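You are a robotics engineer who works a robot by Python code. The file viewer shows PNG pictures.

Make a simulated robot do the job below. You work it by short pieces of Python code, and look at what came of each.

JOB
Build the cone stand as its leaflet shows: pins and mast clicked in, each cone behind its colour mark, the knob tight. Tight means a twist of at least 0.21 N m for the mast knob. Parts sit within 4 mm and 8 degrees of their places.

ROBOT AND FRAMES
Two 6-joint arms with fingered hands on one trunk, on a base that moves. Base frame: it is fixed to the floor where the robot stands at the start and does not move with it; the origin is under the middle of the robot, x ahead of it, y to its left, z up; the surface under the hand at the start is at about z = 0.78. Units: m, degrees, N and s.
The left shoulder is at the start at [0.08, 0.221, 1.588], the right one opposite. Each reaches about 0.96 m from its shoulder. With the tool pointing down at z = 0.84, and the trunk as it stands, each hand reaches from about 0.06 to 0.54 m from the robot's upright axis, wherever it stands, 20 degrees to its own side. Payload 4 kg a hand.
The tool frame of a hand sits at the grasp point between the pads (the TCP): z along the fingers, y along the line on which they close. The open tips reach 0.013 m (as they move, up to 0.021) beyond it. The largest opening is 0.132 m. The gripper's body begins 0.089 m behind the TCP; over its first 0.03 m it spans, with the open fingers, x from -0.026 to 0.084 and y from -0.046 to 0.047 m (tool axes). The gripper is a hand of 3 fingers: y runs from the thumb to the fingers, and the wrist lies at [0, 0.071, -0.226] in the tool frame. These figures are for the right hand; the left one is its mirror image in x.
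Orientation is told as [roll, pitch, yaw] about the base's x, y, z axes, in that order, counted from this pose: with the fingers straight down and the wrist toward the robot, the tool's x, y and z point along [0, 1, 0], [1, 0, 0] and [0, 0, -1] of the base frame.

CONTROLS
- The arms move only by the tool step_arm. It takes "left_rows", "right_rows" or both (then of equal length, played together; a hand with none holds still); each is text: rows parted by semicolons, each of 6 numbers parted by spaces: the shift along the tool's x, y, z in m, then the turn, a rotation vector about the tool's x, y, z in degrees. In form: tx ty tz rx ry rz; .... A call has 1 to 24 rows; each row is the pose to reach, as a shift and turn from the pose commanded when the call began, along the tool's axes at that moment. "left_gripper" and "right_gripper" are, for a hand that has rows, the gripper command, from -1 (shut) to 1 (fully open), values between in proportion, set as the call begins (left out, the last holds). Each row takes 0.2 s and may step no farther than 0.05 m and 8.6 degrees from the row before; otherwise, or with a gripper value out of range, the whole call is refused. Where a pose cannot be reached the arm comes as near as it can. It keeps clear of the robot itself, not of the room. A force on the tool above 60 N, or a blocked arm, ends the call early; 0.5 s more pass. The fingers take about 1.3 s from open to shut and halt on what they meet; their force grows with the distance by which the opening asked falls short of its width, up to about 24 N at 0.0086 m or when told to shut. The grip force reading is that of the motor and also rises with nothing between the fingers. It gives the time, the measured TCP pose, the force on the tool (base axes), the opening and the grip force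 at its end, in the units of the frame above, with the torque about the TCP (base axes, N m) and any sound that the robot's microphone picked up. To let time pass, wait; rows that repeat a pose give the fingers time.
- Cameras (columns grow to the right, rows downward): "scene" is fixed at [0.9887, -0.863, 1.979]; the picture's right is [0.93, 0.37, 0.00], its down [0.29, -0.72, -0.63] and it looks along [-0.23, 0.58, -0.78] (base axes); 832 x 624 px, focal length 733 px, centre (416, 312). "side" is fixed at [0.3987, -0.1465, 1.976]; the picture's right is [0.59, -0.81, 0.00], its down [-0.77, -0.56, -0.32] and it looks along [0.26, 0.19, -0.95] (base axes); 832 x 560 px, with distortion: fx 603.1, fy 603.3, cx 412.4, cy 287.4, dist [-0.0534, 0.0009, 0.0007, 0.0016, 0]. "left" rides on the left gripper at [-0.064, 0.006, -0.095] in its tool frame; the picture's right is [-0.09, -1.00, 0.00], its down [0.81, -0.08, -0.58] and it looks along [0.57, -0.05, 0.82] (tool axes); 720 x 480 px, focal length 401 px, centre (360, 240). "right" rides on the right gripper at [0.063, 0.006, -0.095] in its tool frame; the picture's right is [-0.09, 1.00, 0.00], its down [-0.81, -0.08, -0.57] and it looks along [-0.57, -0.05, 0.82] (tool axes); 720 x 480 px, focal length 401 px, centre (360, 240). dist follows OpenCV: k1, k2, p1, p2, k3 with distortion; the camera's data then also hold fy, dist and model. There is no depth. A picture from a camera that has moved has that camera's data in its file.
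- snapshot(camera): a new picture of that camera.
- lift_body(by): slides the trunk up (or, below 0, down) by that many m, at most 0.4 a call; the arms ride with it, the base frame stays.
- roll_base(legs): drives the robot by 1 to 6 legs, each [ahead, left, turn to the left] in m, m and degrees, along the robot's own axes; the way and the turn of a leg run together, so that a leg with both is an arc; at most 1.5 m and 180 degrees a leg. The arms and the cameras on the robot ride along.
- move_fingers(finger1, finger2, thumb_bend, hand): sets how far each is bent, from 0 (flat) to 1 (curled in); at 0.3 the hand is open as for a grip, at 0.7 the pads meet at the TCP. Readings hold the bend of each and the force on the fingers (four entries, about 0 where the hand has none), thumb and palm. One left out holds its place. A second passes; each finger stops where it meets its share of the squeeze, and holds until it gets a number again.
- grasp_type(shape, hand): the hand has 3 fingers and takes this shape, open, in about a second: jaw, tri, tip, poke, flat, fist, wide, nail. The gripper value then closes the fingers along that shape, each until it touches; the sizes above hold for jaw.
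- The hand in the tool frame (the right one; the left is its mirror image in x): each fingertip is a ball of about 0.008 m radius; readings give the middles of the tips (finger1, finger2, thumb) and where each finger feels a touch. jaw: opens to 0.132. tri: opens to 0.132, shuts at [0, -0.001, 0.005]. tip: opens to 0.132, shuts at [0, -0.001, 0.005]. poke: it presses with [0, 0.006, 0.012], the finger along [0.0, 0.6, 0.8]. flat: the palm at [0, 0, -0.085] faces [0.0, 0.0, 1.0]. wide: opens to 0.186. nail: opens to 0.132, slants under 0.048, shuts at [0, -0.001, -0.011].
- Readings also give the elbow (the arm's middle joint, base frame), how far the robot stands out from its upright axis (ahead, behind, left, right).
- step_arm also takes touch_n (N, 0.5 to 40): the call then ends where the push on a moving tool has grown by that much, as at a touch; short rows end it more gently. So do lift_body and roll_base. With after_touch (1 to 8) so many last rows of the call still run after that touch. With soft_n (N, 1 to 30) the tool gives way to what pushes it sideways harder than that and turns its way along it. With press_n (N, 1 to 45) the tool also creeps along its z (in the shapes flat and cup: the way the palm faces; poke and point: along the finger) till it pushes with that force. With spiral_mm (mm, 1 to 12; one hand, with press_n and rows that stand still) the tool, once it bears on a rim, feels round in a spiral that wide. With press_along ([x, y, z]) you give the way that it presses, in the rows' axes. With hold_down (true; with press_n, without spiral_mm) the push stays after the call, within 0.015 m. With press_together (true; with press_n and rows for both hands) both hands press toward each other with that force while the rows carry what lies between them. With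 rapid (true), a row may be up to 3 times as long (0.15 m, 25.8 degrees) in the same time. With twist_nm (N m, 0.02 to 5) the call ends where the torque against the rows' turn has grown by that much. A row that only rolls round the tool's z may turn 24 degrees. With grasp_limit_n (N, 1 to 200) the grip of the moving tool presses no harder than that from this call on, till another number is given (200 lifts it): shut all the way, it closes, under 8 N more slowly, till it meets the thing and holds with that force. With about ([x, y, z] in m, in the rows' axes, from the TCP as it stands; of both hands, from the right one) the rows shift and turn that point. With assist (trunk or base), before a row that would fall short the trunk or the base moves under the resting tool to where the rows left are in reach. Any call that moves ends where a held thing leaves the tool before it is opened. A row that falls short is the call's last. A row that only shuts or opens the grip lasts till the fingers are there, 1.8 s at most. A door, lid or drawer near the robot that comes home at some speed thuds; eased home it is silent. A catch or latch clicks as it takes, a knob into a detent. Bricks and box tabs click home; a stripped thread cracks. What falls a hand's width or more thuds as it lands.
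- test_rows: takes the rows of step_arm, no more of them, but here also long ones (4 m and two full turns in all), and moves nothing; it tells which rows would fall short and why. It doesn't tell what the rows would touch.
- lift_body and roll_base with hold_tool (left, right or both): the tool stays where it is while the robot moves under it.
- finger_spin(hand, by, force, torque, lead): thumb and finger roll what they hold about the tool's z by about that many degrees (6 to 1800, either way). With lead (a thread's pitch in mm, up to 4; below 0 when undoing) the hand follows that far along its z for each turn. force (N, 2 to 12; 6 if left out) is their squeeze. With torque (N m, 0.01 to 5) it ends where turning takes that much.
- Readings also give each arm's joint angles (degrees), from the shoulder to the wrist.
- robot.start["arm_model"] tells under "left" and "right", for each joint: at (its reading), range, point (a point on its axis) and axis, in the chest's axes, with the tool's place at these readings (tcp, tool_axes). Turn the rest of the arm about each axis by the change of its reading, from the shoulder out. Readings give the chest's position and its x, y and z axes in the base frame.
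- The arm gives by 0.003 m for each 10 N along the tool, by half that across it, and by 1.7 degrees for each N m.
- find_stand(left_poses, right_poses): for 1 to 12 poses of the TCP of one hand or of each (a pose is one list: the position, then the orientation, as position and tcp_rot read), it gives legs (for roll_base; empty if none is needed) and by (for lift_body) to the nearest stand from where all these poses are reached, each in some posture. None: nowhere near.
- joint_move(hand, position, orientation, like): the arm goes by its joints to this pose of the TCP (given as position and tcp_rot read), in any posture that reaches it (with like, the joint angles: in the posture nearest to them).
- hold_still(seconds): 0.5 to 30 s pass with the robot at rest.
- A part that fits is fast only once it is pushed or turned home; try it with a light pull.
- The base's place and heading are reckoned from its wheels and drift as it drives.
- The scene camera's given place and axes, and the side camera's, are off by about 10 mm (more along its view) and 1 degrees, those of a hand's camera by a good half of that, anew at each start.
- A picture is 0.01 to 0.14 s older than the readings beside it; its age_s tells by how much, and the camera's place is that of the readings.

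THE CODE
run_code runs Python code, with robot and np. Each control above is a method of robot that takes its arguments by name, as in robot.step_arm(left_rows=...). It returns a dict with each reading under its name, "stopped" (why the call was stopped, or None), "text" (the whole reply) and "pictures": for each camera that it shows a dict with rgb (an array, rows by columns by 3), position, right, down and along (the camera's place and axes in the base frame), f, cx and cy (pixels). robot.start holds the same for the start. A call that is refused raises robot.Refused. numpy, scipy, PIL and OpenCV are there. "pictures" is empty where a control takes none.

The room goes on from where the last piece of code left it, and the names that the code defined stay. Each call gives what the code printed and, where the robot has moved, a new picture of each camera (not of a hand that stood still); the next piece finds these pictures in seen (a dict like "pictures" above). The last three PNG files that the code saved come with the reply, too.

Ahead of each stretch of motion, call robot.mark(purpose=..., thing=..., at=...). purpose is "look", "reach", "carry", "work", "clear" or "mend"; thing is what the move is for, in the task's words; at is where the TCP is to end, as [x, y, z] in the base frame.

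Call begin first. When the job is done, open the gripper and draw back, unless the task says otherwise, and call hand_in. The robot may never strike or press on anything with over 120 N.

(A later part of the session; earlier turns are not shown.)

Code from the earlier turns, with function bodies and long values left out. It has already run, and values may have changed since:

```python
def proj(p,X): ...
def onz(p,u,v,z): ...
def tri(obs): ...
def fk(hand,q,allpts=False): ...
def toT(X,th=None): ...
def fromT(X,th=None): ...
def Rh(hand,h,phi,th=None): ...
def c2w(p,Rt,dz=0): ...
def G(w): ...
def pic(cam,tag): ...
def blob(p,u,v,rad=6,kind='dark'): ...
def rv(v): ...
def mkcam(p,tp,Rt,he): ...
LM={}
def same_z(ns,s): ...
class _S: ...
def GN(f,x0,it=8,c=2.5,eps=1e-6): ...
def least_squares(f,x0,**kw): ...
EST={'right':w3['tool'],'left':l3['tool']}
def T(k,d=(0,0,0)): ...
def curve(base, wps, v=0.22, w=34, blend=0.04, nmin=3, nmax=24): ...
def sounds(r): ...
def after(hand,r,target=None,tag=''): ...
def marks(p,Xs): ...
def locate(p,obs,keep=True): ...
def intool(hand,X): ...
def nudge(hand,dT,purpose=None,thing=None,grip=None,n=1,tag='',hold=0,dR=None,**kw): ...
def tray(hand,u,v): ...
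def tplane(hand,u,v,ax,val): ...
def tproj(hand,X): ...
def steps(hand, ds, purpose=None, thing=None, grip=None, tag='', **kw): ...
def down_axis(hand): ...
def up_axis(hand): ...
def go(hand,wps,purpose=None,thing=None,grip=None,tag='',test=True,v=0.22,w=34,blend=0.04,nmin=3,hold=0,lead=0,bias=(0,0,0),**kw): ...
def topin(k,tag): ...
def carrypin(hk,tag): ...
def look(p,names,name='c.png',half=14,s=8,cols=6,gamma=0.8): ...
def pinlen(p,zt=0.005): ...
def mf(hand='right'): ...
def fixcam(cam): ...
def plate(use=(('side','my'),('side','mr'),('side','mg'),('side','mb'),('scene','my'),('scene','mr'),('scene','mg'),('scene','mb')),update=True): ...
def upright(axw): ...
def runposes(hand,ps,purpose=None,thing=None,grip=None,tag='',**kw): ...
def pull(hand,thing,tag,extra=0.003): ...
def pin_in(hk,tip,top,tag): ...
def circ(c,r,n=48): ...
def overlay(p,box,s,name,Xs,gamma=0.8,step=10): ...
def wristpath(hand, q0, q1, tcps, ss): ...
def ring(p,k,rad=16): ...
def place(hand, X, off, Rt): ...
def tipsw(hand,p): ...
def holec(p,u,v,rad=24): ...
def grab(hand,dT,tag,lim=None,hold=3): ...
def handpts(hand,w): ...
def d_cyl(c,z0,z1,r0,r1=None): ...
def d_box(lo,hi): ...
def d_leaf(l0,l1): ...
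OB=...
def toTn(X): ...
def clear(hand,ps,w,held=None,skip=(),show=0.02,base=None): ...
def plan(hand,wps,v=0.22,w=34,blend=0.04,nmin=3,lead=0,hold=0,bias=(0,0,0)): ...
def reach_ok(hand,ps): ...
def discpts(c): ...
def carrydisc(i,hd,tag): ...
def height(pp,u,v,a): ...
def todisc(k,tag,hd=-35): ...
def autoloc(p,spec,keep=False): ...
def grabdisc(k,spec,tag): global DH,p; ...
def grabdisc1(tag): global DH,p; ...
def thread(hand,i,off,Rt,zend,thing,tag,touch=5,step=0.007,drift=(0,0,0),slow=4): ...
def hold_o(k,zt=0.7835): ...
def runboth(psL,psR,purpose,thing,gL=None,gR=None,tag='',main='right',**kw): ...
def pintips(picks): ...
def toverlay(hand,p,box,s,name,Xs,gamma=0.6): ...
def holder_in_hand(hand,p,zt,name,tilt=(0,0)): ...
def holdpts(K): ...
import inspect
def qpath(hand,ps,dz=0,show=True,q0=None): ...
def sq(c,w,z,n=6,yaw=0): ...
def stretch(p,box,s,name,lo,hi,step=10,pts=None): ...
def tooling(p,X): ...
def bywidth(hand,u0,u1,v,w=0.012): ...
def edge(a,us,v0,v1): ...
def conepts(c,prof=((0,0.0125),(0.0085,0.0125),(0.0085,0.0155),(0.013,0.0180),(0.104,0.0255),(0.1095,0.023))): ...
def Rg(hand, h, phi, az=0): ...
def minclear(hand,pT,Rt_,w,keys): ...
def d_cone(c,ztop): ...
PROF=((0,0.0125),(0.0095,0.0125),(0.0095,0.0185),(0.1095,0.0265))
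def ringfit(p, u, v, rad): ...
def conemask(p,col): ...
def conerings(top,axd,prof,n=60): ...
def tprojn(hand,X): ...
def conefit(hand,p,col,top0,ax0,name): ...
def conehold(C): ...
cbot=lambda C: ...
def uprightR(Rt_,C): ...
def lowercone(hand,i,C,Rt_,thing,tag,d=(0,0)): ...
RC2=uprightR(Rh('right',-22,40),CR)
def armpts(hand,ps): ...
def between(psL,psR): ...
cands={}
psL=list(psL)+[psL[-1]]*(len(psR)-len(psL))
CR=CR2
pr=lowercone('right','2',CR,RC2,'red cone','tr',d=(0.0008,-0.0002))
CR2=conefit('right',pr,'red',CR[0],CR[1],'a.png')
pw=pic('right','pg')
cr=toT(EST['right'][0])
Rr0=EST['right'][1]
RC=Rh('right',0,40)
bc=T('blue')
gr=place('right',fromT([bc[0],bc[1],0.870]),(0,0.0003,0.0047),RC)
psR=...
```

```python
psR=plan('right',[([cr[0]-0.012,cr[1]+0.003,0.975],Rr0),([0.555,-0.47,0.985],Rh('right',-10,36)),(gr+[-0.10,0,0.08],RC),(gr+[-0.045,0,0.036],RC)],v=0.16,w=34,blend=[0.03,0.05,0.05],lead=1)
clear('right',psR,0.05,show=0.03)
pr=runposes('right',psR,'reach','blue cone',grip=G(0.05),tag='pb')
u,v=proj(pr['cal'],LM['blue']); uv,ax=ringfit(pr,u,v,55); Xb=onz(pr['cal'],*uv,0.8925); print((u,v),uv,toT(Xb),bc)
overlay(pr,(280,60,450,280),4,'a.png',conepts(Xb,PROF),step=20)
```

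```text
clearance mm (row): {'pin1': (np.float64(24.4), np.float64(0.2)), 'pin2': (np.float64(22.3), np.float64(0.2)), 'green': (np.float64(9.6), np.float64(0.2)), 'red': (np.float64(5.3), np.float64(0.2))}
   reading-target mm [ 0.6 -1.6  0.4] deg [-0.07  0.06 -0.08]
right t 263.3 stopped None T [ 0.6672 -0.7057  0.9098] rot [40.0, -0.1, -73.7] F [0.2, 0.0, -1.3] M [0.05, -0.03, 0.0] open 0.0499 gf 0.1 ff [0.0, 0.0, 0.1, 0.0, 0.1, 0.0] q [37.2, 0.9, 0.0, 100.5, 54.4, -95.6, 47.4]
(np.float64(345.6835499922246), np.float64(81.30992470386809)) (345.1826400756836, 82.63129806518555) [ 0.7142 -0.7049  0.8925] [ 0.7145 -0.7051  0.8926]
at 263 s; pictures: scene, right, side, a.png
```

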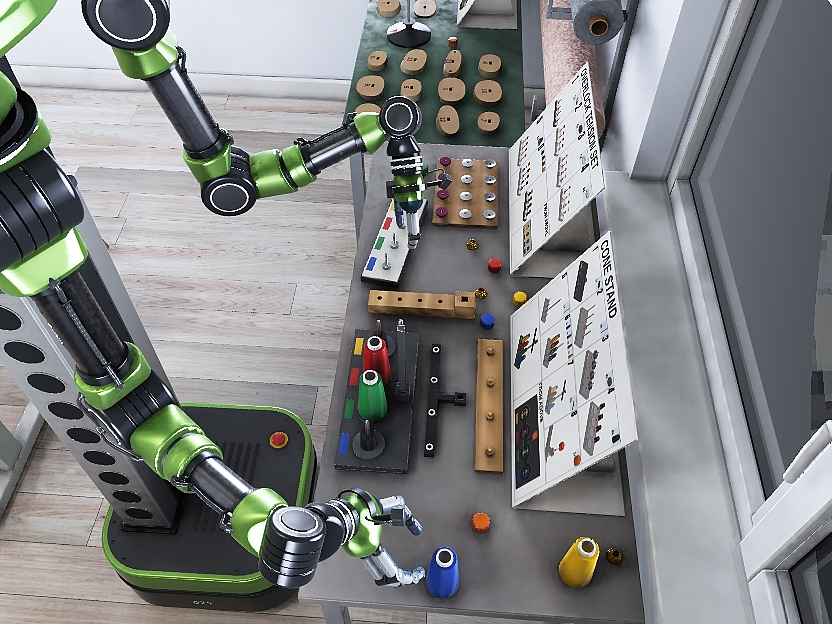

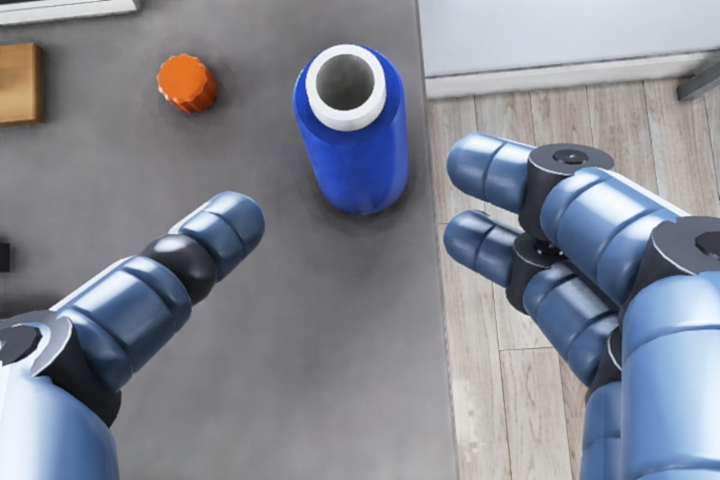

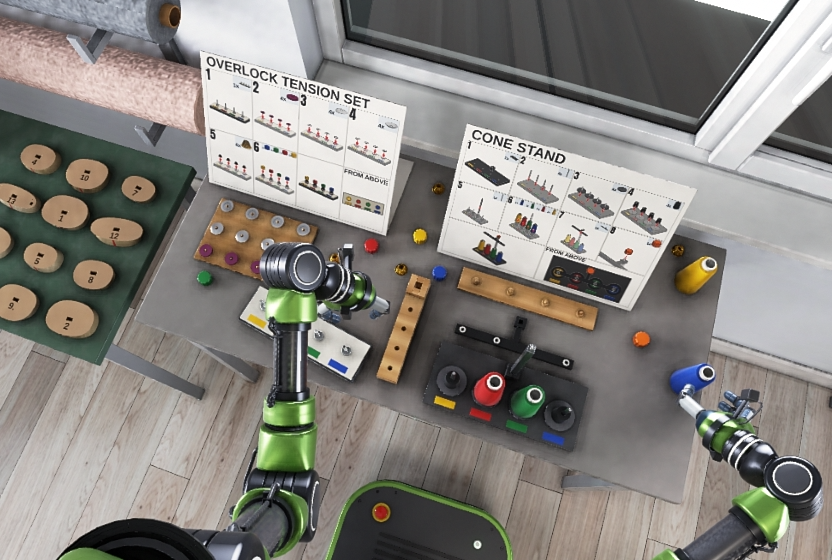

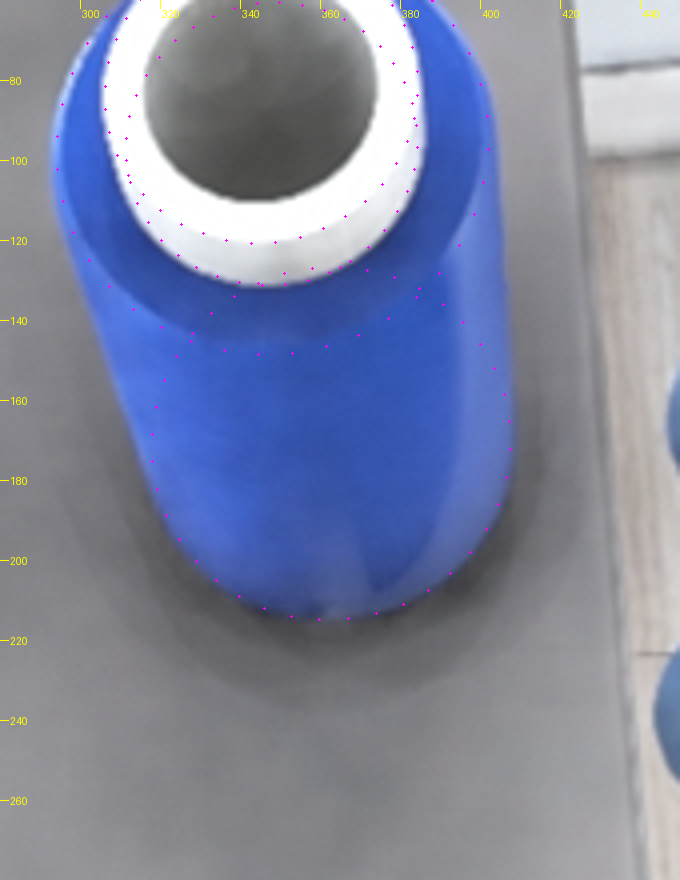

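```python
def takecone(col,X,RC,tag):
    c_=toT(X); gr=place('right',fromT([c_[0],c_[1],0.870]),(0,0.0003,0.0047),RC)
    ps=plan('right',[(gr,RC)],v=0.075); clear('right',ps,0.058,show=0.02)
    p=runposes('right',ps,'reach',col+' cone',grip=G(0.058),tag=tag)
    u,v=proj(p['cal'],X); uv,ax=ringfit(p,u,v,72); X=onz(p['cal'],*uv,0.8925); c_=toT(X)
    d=place('right',fromT([c_[0],c_[1],0.870]),(0,0.0003,0.0047),RC)-toT(EST['right'][0]); print('correction',d*1000); d[2]=0
    assert np.linalg.norm(d)<0.004
    p=grab('right',d,tag+'c',lim=16,hold=4)
    return p,conefit('right',p,col,intool('right',X),np.array(down_axis('right')),'a.png')
pr,CB=takecone('blue',Xb,RC,'gb')
s1=fixcam('scene'); s2=fixcam('side')
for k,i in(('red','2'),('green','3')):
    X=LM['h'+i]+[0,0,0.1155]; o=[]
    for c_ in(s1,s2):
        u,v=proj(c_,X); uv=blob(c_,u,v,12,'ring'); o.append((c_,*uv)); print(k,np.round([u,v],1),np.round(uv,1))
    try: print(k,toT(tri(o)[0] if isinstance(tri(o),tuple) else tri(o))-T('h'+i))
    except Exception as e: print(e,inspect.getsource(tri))
```

```text
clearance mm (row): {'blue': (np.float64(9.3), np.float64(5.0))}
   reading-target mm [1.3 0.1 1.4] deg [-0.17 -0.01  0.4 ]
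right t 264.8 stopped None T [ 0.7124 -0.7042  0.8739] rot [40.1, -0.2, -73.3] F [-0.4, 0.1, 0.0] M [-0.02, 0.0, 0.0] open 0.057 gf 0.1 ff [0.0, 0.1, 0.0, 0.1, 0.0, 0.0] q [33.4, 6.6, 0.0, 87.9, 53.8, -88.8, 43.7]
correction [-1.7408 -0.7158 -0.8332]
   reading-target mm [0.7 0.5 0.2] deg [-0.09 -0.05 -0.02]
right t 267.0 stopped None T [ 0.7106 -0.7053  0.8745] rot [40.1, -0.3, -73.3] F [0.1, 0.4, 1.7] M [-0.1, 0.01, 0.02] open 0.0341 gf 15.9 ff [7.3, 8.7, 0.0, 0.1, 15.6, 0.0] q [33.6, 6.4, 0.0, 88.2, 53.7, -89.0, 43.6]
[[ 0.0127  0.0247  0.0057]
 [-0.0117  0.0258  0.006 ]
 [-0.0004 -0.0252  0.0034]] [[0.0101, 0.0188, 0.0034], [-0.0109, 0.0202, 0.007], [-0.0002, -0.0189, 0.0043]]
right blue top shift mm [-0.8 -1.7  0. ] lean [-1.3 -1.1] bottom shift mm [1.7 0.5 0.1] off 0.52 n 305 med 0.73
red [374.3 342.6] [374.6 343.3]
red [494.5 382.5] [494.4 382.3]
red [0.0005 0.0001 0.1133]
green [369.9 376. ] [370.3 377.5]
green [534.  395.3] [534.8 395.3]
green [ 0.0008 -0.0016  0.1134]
at 267 s; pictures: scene, right, side, a.png
```

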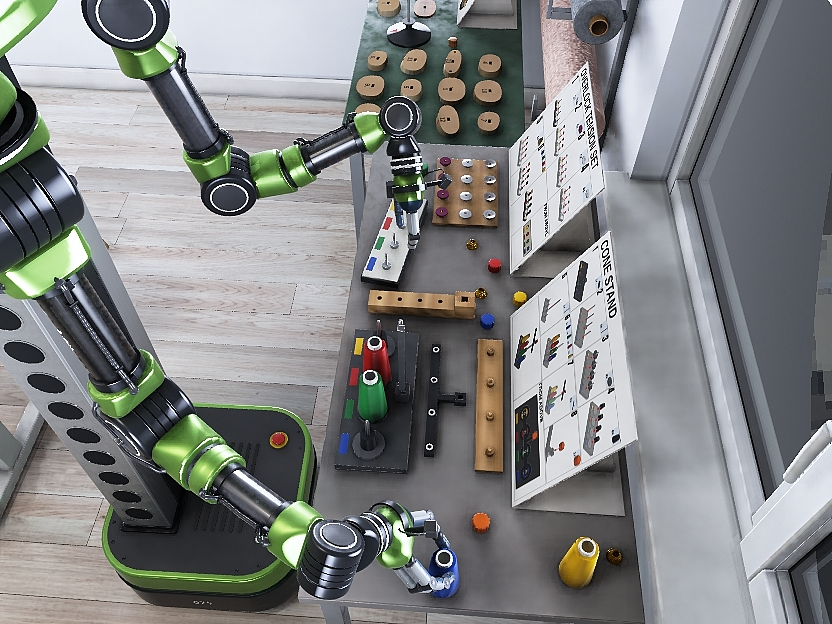

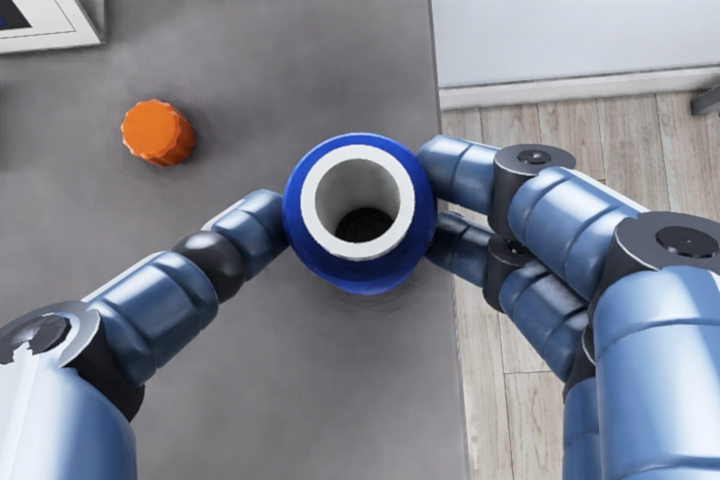

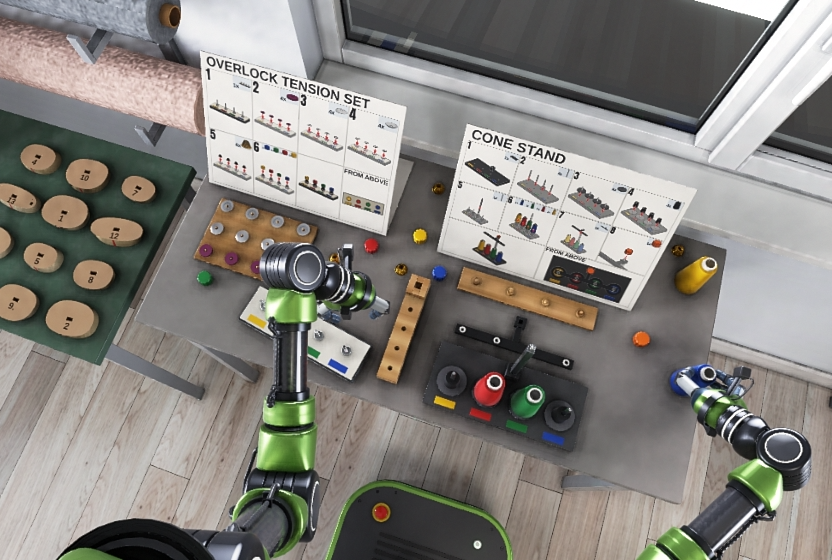

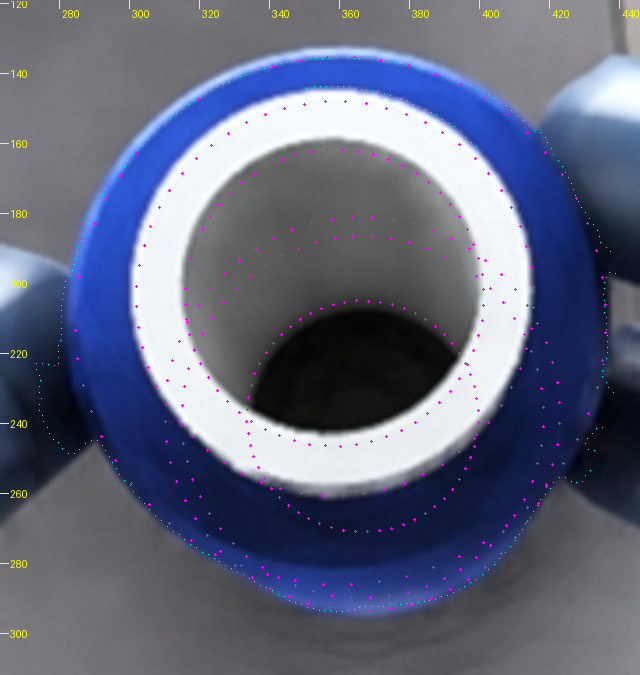

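```python
cr=toT(EST['right'][0]); Rr0=EST['right'][1]; RC2=uprightR(Rh('right',16,40),CB)
g=place('right',LM['h4']+[0,0,0.0856+0.006],cbot(CB),RC2); print(g)
psR=plan('right',[([cr[0]-0.003,cr[1]+0.003,0.945],Rr0),([g[0]+0.015,g[1]-0.06,1.02],RC2),([g[0],g[1],1.018],RC2),(g,RC2)],v=0.14,w=34,blend=[0.04,0.04,0.018])
clear('right',psR,0.04,held=conehold(CB),skip=('blue','table'),show=0.05); qq=qpath('right',psR,show=False); print(len(psR),qq.min(0),qq.max(0))
if reach_ok('right',psR):
    pr=runposes('right',psR,'carry','blue cone',tag='ob'); del OB['blue']
    CB2=conefit('right',pr,'blue',CB[0],CB[1],'a.png')
    overlay(pr,(0,0,720,480),1.5,'b.png',[LM[k] for k in('sock','c4','q4','mb','mg','mr','my','e1','e2','e3','e4')]+circ(LM['c4'],0.0293)+circ(LM['h3']+[0,0,0.1155],0.0125),step=50)
    print('bottom - pin axis',toT(EST['right'][0]+EST['right'][1]@cbot(CB2))-T('h4'))
```

```text
[ 0.5671 -0.4788  0.9857]
clearance mm (row): {'pin3': (np.float64(42.3), np.float64(18.0)), 'pin4': (np.float64(10.2), np.float64(18.0)), 'green': (np.float64(25.8), np.float64(18.0))}
18 [   8.6339  -18.2383    0.       89.1609   50.2758 -106.7841   44.9743] [ 33.1735   6.7442   0.     135.3645  55.6358 -89.4461  67.9471]
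   reading-target mm [-0.9  0.9  1.7] deg [ 0.23 -0.06 -0.08]
right t 271.1 stopped None T [ 0.5658 -0.4778  0.9877] rot [38.8, -1.2, -57.7] F [0.5, 0.1, -0.3] M [-0.01, 0.0, 0.0] open 0.0341 gf 15.9 ff [7.3, 8.2, 0.1, 0.0, 15.7, 0.0] q [9.2, -19.0, 0.0, 133.0, 50.7, -94.7, 64.4]
right blue top shift mm [-0.3  0.1  0. ] lean [-1.1 -0.4] bottom shift mm [1.8 0.4 0. ] off 0.59 n 348 med 1.18
bottom - pin axis [0.0013 0.0013 0.0926]
at 271 s; pictures: scene, right, side, a.png, b.png
```

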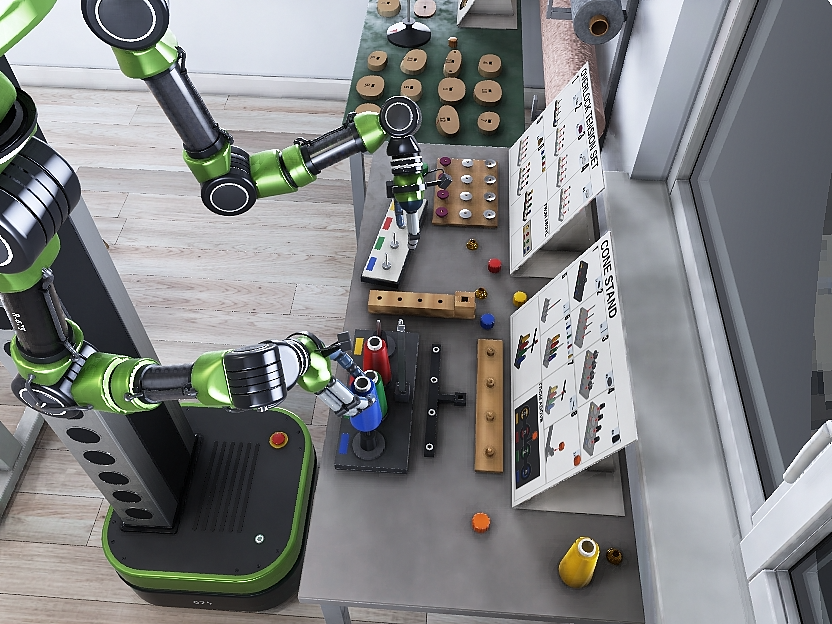

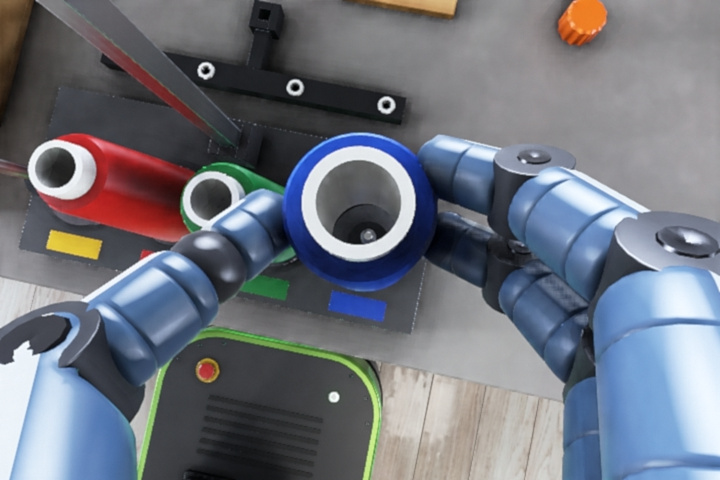

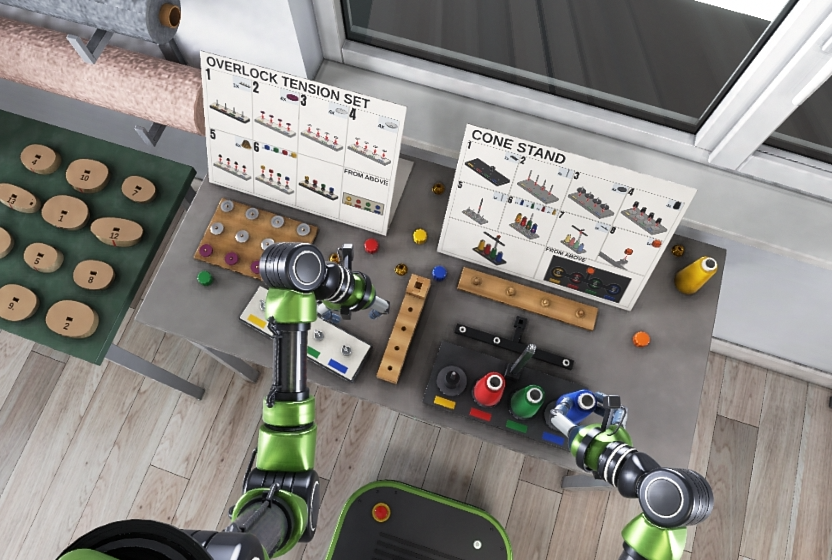

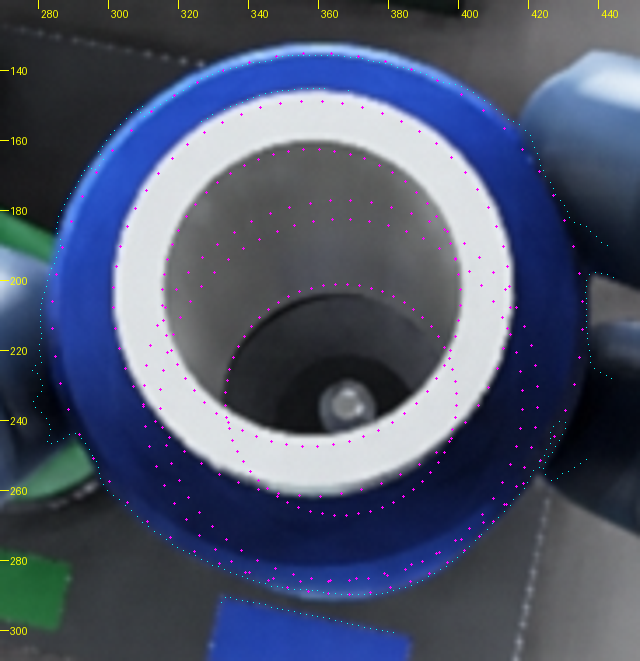

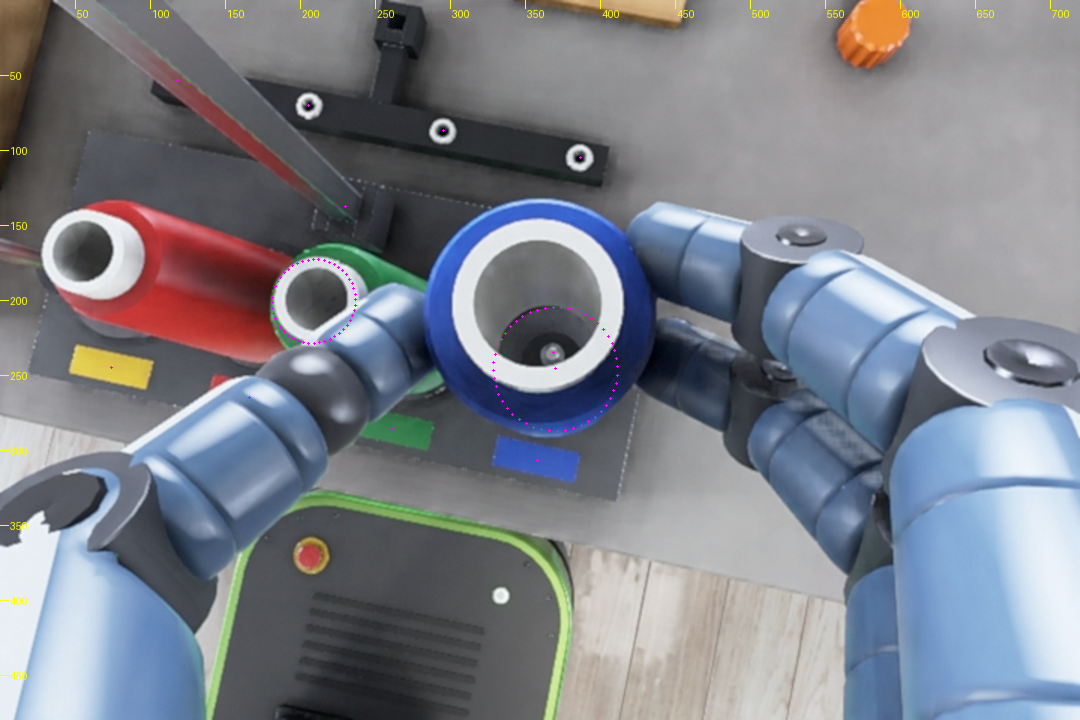

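```python
autoloc(pr,[('e2','ring',12),('e3','ring',12),('e4','ring',12),('my','col',36)])
CB=CB2
pr=lowercone('right','4',CB,RC2,'blue cone','tb',d=(0.0012,0.0002))
```

```text
located T [ 0.5664 -0.4784  0.9875] shift mm [ 0.2 -0.5  0. ] [-0.03 -0.04  0.01] {'e2': [-0.0, -0.1], 'e3': [0.1, -0.0], 'e4': [0.1, -0.2], 'my': [0.1, 0.2]}
first shift mm [ 1.8601 -0.3972 -3.9324] 14
clearance mm (row): {'pin4': (np.float64(15.6), np.float64(14.0)), 'green': (np.float64(12.9), np.float64(14.0))}
right t 275.6 stopped stopped in row 14 (right hand): the force on the tool changed by as much as was asked; the commanded pose now lies on the row's line, as far along as the tool got T [ 0.5701 -0.4786  0.9027] rot [37.7, -1.0, -57.6] F [-0.8, -0.3, 1.0] M [0.0, 0.0, -0.02] open 0.0331 gf 16.0 ff [7.5, 7.7, 0.0, 0.0, 15.3, 0.0] q [8.9, -20.5, 0.0, 120.1, 50.4, -86.1, 54.2]
  >> stopped in row 14 (right hand): the force on the tool changed by as much as was asked; the commanded pose now lies on the row's line, as far along as the tool got
bottom [ 0.5727 -0.4786  0.8119]
at 276 s; pictures: scene, right, side
```

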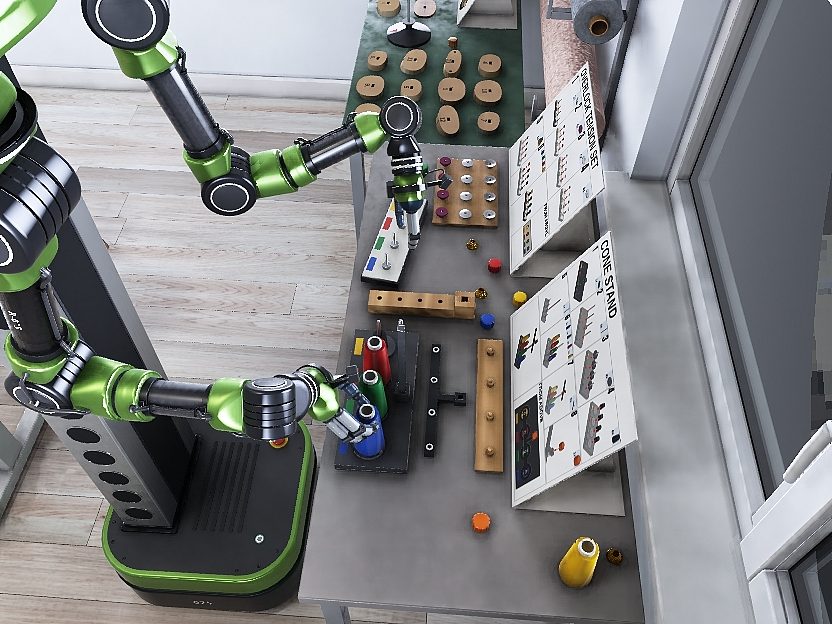

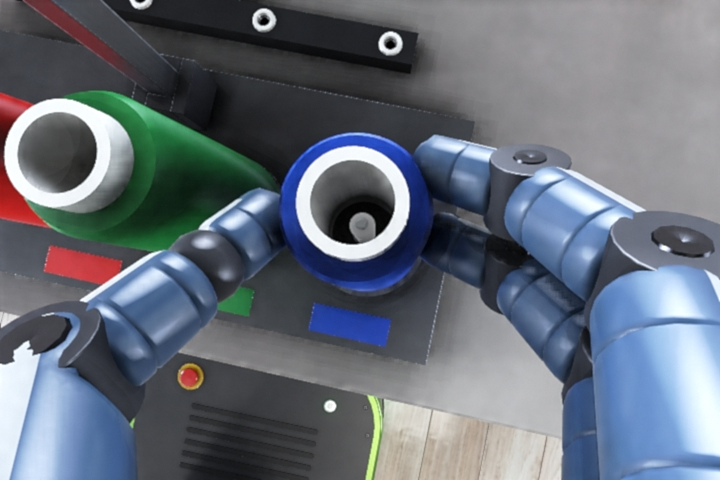

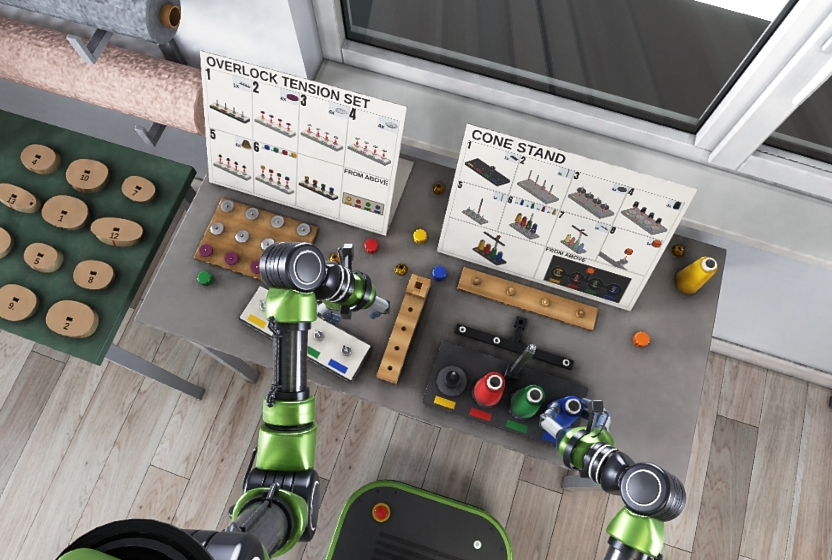

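```python
OB['blue']=d_cone(T('h4'),0.9195)
cr=toT(EST['right'][0]); Rr0=EST['right'][1]; RY=Rh('right',-8,40); yc=T('yellow'); ap=toT(RY[:,2])
gr=place('right',fromT([yc[0],yc[1],0.870]),(0,0.0003,0.0047),RY)
psR=plan('right',[([cr[0]-0.008,cr[1]-0.003,0.972],Rr0),([0.66,-0.60,0.98],Rh('right',3,40)),(gr+[-0.105,0.006,0.08],RY),(gr+[-0.045,0.005,0.036],RY)],v=0.16,w=34,blend=[0.03,0.06,0.05],lead=1)
m=clear('right',psR,0.05,show=0.06); qq=qpath('right',psR,show=False); print(len(psR),qq.min(0),qq.max(0))
if reach_ok('right',psR):
    pr=runposes('right',psR,'reach','yellow cone',grip=G(0.05),tag='py')
    u,v=proj(pr['cal'],LM['yellow']); uv,ax=ringfit(pr,u,v,55); Xy=onz(pr['cal'],*uv,0.8925); print((u,v),uv,toT(Xy),yc)
    overlay(pr,(270,20,450,240),4,'a.png',conepts(Xy,PROF),step=20)
```

```text
clearance mm (row): {'leaf1': (np.float64(47.8), np.float64(20.0)), 'pin3': (np.float64(27.8), np.float64(0.2)), 'pin4': (np.float64(20.0), np.float64(0.2)), 'yellow': (np.float64(34.5), np.float64(20.0)), 'hold4': (np.float64(46.0), np.float64(0.2)), 'hold3': (np.float64(54.9), np.float64(0.2)), 'green': (np.float64(9.3), np.float64(0.2)), 'blue': (np.float64(3.6), np.float64(0.2))}
20 [  8.4899 -19.8297   0.      63.9713  48.1848 -96.0277  54.8874] [ 22.7526  27.4091   0.     129.2906  52.3359 -69.0082  64.4997]
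   reading-target mm [-1.5 -1.2 -1.3] deg [-0.11  0.28  0.01]
right t 281.1 stopped None T [ 0.8786 -0.6686  0.9077] rot [39.8, -0.2, -81.6] F [-0.7, 0.1, -0.3] M [-0.01, 0.0, -0.01] open 0.0496 gf 0.0 ff [0.1, 0.0, 0.0, 0.1, 0.0, 0.1] q [19.3, 26.5, 0.0, 65.6, 50.0, -69.6, 56.0]
(np.float64(341.5541590943423), np.float64(75.38655914755682)) (339.24688720703125, 75.73279571533203) [ 0.9293 -0.673   0.8925] [ 0.9292 -0.6737  0.8926]
at 281 s; pictures: scene, right, side, a.png
```

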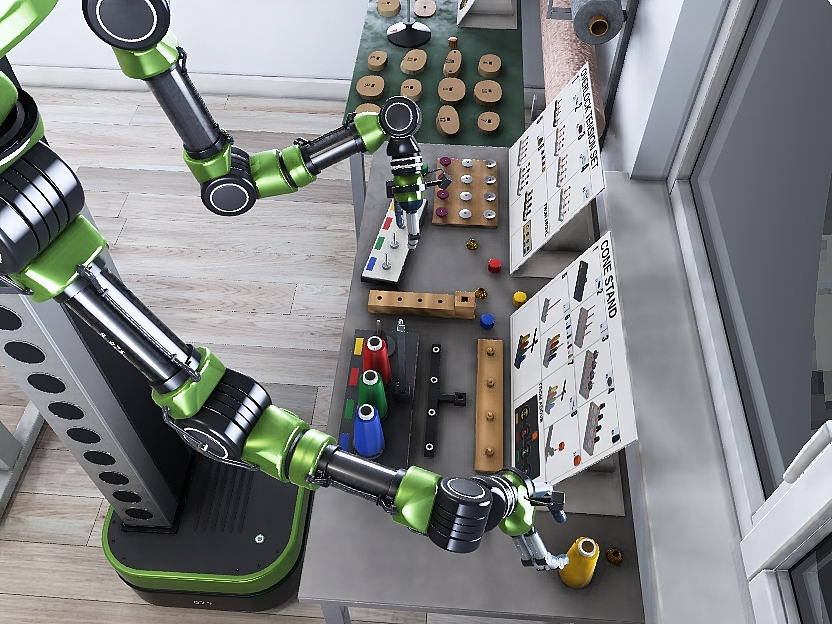

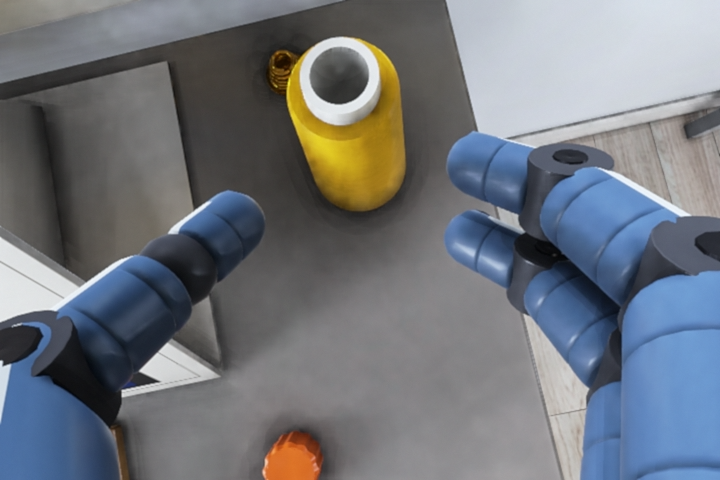

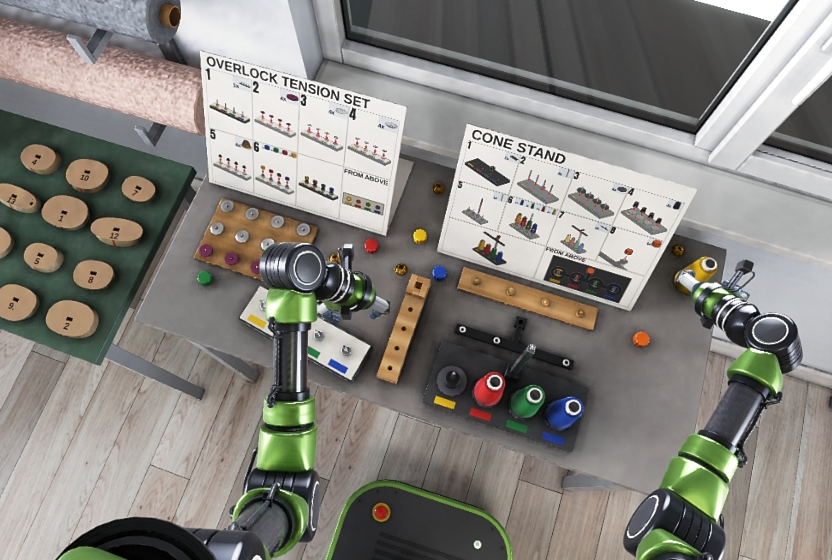

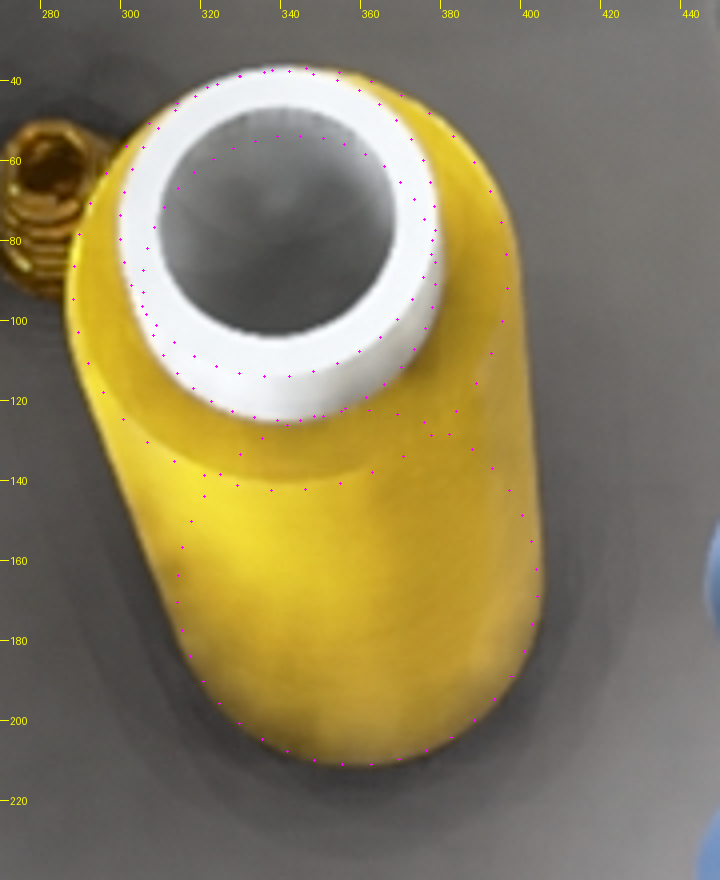

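```python
pr,CY=takecone('yellow',Xy,RY,'gy')
cr=toT(EST['right'][0]); Rr0=EST['right'][1]; RC2=uprightR(Rh('right',-20,40),CY)
g=place('right',LM['h1']+[0,0,0.0856+0.006],cbot(CY),RC2); print(g)
psR=plan('right',[([cr[0]-0.012,cr[1],0.935],Rr0),([0.60,-0.60,1.05],Rh('right',-8,34)),([0.545,-0.44,1.052],Rh('right',-12,32)),([g[0]-0.018,g[1]-0.005,1.048],Rh('right',-20,35)),(g,RC2)],v=0.17,w=34,blend=[0.04,0.08,0.05,0.03])
clear('right',psR,0.04,held=conehold(CY),skip=('yellow','table'),show=0.06); qq=qpath('right',psR); print(np.round([np.linalg.norm(a[0]-b[0]) for a,b in zip(psR,psR[1:])],3))
between([EST['left']],psR); print(reach_ok('right',psR))
```

```text
clearance mm (row): {'yellow': (np.float64(8.7), np.float64(6.0))}
   reading-target mm [-0.7 -1.3  1. ] deg [-0.   -0.12 -0.12]
right t 283.4 stopped None T [ 0.9255 -0.6729  0.8746] rot [40.1, 0.0, -81.7] F [0.4, -0.2, -0.3] M [0.03, 0.0, 0.01] open 0.0574 gf 0.1 ff [0.1, 0.0, 0.0, 0.0, 0.1, 0.0] q [18.3, 38.3, 0.0, 39.5, 55.6, -60.0, 43.8]
correction [-0.8004  0.2714 -0.5824]
   reading-target mm [ 0.5  0.1 -0.1] deg [0.03 0.03 0.02]
right t 285.8 stopped None T [ 0.9251 -0.6723  0.8739] rot [40.1, 0.0, -81.7] F [0.4, -0.4, 0.6] M [-0.03, 0.01, 0.02] open 0.0339 gf 16.1 ff [6.8, 8.5, 0.1, 0.0, 15.5, 0.0] q [18.3, 38.0, 0.0, 40.3, 55.3, -60.3, 44.3]
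[[ 0.0122  0.0239  0.0046]
 [-0.0117  0.0259  0.0045]
 [ 0.0007 -0.0244  0.0031]] [[0.0086, 0.019, 0.003], [-0.0108, 0.0196, 0.0053], [-0.0015, -0.0185, 0.0031]]
right yellow top shift mm [-1.3 -0.8 -0. ] lean [-1.5 -1. ] bottom shift mm [1.7 1.2 0.1] off 2.95 n 292 med 0.38
[ 0.5678 -0.2625  0.9853]
clearance mm (row): {'leaf1': (np.float64(32.1), np.float64(0.2)), 'pin1': (np.float64(10.2), np.float64(24.0)), 'pin2': (np.float64(41.9), np.float64(24.0)), 'hold1': (np.float64(53.2), np.float64(24.0)), 'mast': (np.float64(46.0), np.float64(18.0)), 'green': (np.float64(38.0), np.float64(17.2)), 'red': (np.float64(25.3), np.float64(24.0)), 'blue': (np.float64(38.4), np.float64(14.8))}
1 [ 0.922 -0.673  0.89 ] [ 18.  37.  44.  54. -62.  47.] 0.0
2 [ 0.917 -0.672  0.91 ] [ 18.  35.  51.  52. -65.  52.] 0.0
3 [ 0.905 -0.67   0.93 ] [ 18.  32.  60.  50. -69.  56.] 0.0
4 [ 0.884 -0.666  0.945] [ 18.  28.  69.  48. -73.  61.] 0.0
5 [ 0.856 -0.659  0.956] [ 19.  23.  78.  47. -76.  65.] 0.0
6 [ 0.826 -0.652  0.967] [ 19.  19.  87.  47. -80.  68.] 0.0
7 [ 0.793 -0.645  0.979] [ 19.  15.  96.  46. -83.  72.] 0.0
8 [ 0.759 -0.637  0.992] [ 20.  10. 104.  46. -87.  75.] 0.0
9 [ 0.722 -0.628  1.005] [ 20.   6. 112.  46. -90.  78.] 0.0
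10 [ 0.684 -0.62   1.019] [ 21.   2. 120.  46. -94.  80.] 0.0
11 [ 0.646 -0.608  1.033] [ 21.  -2. 128.  46. -97.  83.] 0.0
12 [ 0.612 -0.586  1.043] [ 19.  -7. 135.  46. -98.  87.] 0.0
13 [ 0.586 -0.552  1.05 ] [ 13. -11. 140.  42. -96.  92.] 0.0
14 [ 0.57  -0.514  1.051] [  4. -15. 143.  36. -91.  98.] 0.0
15 [ 0.557 -0.475  1.052] [ -7. -16. 145.  29. -87. 106.] 0.0
16 [ 0.549 -0.436  1.052] [-17. -16. 145.  20. -83. 115.] 0.0
17 [ 0.546 -0.398  1.051] [-28. -14. 143.  11. -80. 124.] 0.0
18 [ 0.547 -0.362  1.05 ] [-36. -11. 140.   3. -79. 131.] 0.0
19 [ 0.548 -0.329  1.049] [-42.  -8. 137.  -3. -78. 137.] 0.0
20 [ 0.549 -0.299  1.049] [-47.  -4. 133.  -9. -78. 142.] 0.0
21 [ 0.552 -0.274  1.041] [-51.  -2. 128. -13. -77. 146.] 0.0
22 [ 0.558 -0.265  1.02 ] [-52.  -2. 124. -15. -73. 147.] 0.0
23 [ 0.563 -0.264  1.001] [-52.  -3. 121. -16. -69. 147.] 0.0
24 [ 0.568 -0.263  0.985] [-52.  -3. 118. -17. -66. 148.] 0.0
[0.02  0.023 0.027 0.03  0.033 0.036 0.038 0.04  0.041 0.042 0.042 0.042 0.042 0.041 0.04  0.038 0.036 0.033 0.03  0.026 0.023 0.02  0.016]
arm gap mm [464, 457, 447, 435, 422, 409, 398, 388, 379, 371, 364, 358, 358, 343, 307, 271, 235, 201, 169, 141, 115, 101, 96, 94]
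True
at 286 s; pictures: scene, right, side, a.png
```

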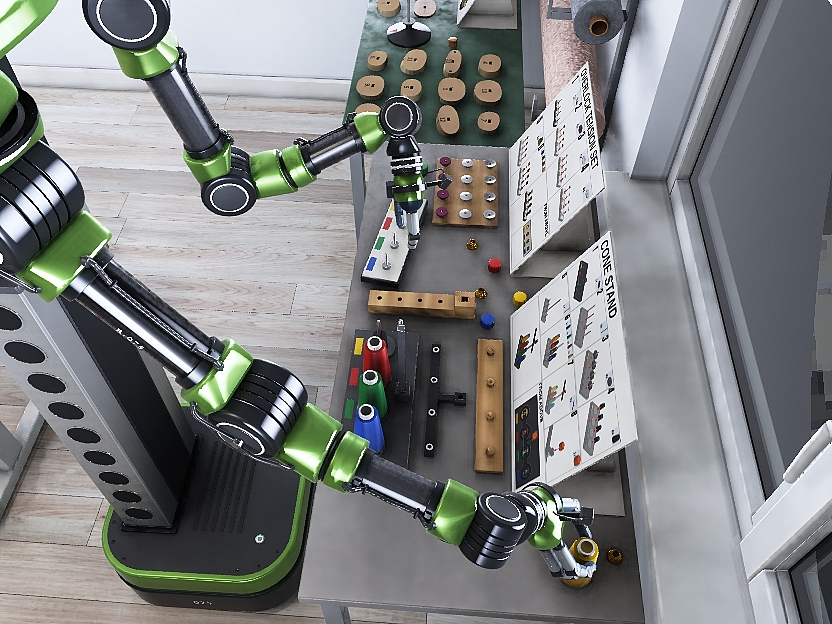

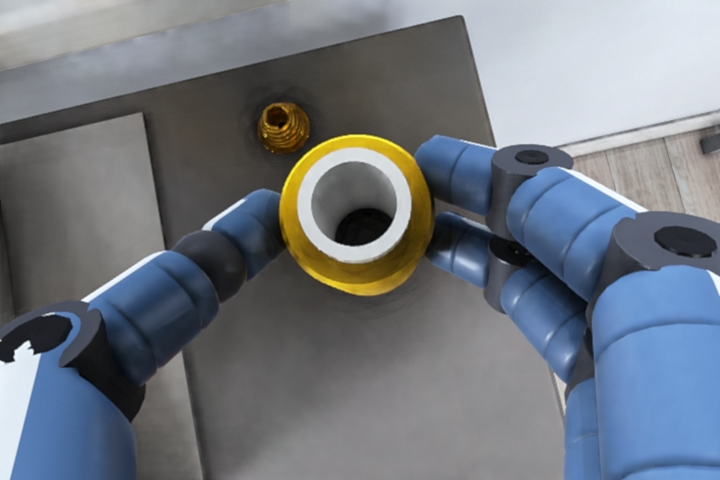

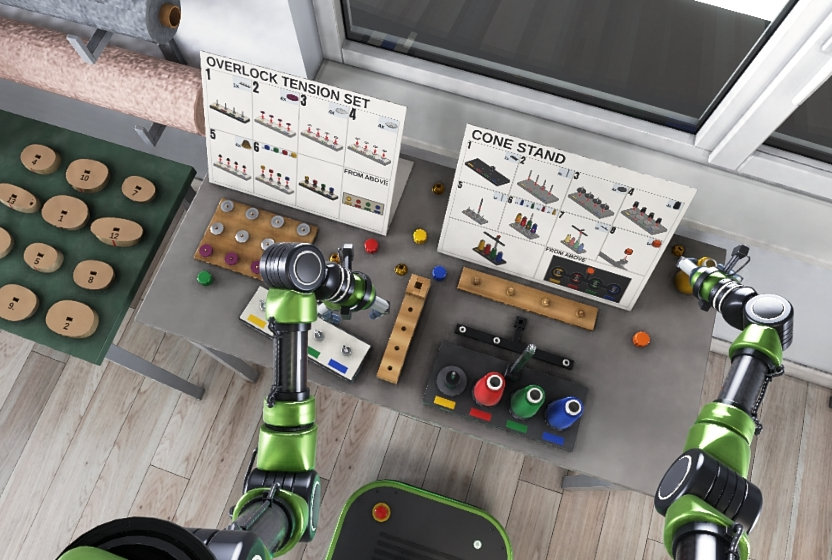

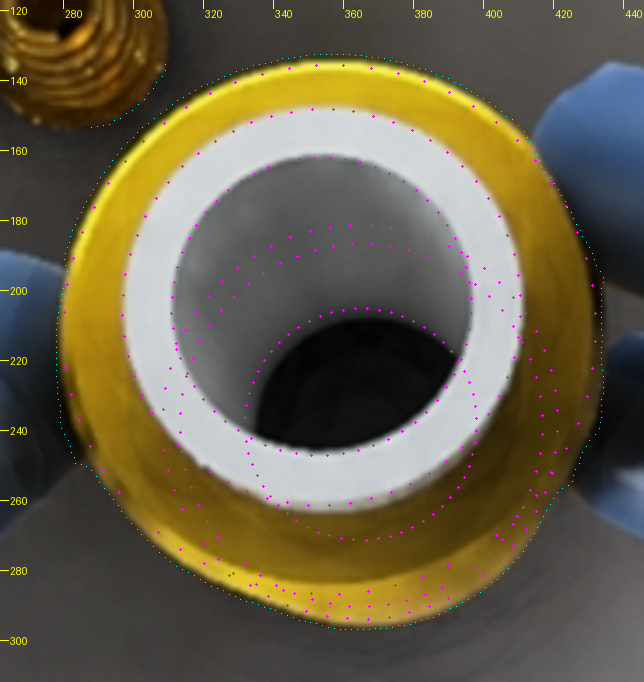

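```python
def lagged(hand,ps,tau=0.28):
    qs=np.r_[qpath(hand,[EST[hand]],show=False),qpath(hand,ps,show=False)]; t=np.arange(len(qs))*0.2; q=qs[0].copy(); out=[]
    for k,tt in enumerate(np.arange(0,t[-1]+0.8,0.02)):
        qc=np.array([np.interp(tt,t,qs[:,j]) for j in range(7)]); q=q+(qc-q)*0.02/tau
        if k%10==9: out.append(c2w(*fk(hand,q)))
    return out
m=clear('right',lagged('right',psR),0.04,held=conehold(CY),skip=('yellow','table','pin1'),show=0.06)
if m>22:
    pr=runposes('right',psR,'carry','yellow cone',tag='oy'); del OB['yellow']
    CY2=conefit('right',pr,'yellow',CY[0],CY[1],'a.png')
    autoloc(pr,[('e1','ring',12),('e2','ring',12),('e3','ring',12),('my','col',40)])
    print('bottom - pin axis',toT(EST['right'][0]+EST['right'][1]@cbot(CY2))-T('h1'))
```

```text
clearance mm (row): {'leaf1': (np.float64(32.1), np.float64(1.2)), 'pin2': (np.float64(41.8), np.float64(26.8)), 'hold1': (np.float64(54.2), np.float64(28.0)), 'mast': (np.float64(40.5), np.float64(19.5)), 'green': (np.float64(34.4), np.float64(18.8)), 'red': (np.float64(22.4), np.float64(24.2)), 'blue': (np.float64(34.1), np.float64(16.2))}
   reading-target mm [-3.   1.1 -1. ] deg [-0.1   0.17 -0.19]
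right t 291.9 stopped None T [ 0.5643 -0.2615  0.9835] rot [38.7, -1.4, -93.9] F [0.4, -0.1, -0.9] M [-0.02, 0.0, -0.03] open 0.0334 gf 16.5 ff [6.7, 7.7, 0.0, 0.1, 14.4, 0.1] q [-52.4, -4.1, 0.0, 119.3, -17.9, -65.8, 148.4]
right yellow top shift mm [-0.3  0.8 -0. ] lean [-0.9  1.2] bottom shift mm [ 1.8 -1.2  0. ] off 2.39 n 283 med 0.79
located T [ 0.5645 -0.2621  0.9845] shift mm [-0.3 -0.7  0.2] [-0.04 -0.    0.04] {'e1': [0.1, -0.3], 'e2': [-0.1, -0.1], 'e3': [-0.3, 0.0], 'my': [3.8, 8.7]}
bottom - pin axis [-0.0017 -0.0011  0.0908]
at 292 s; pictures: scene, right, side, a.png
```

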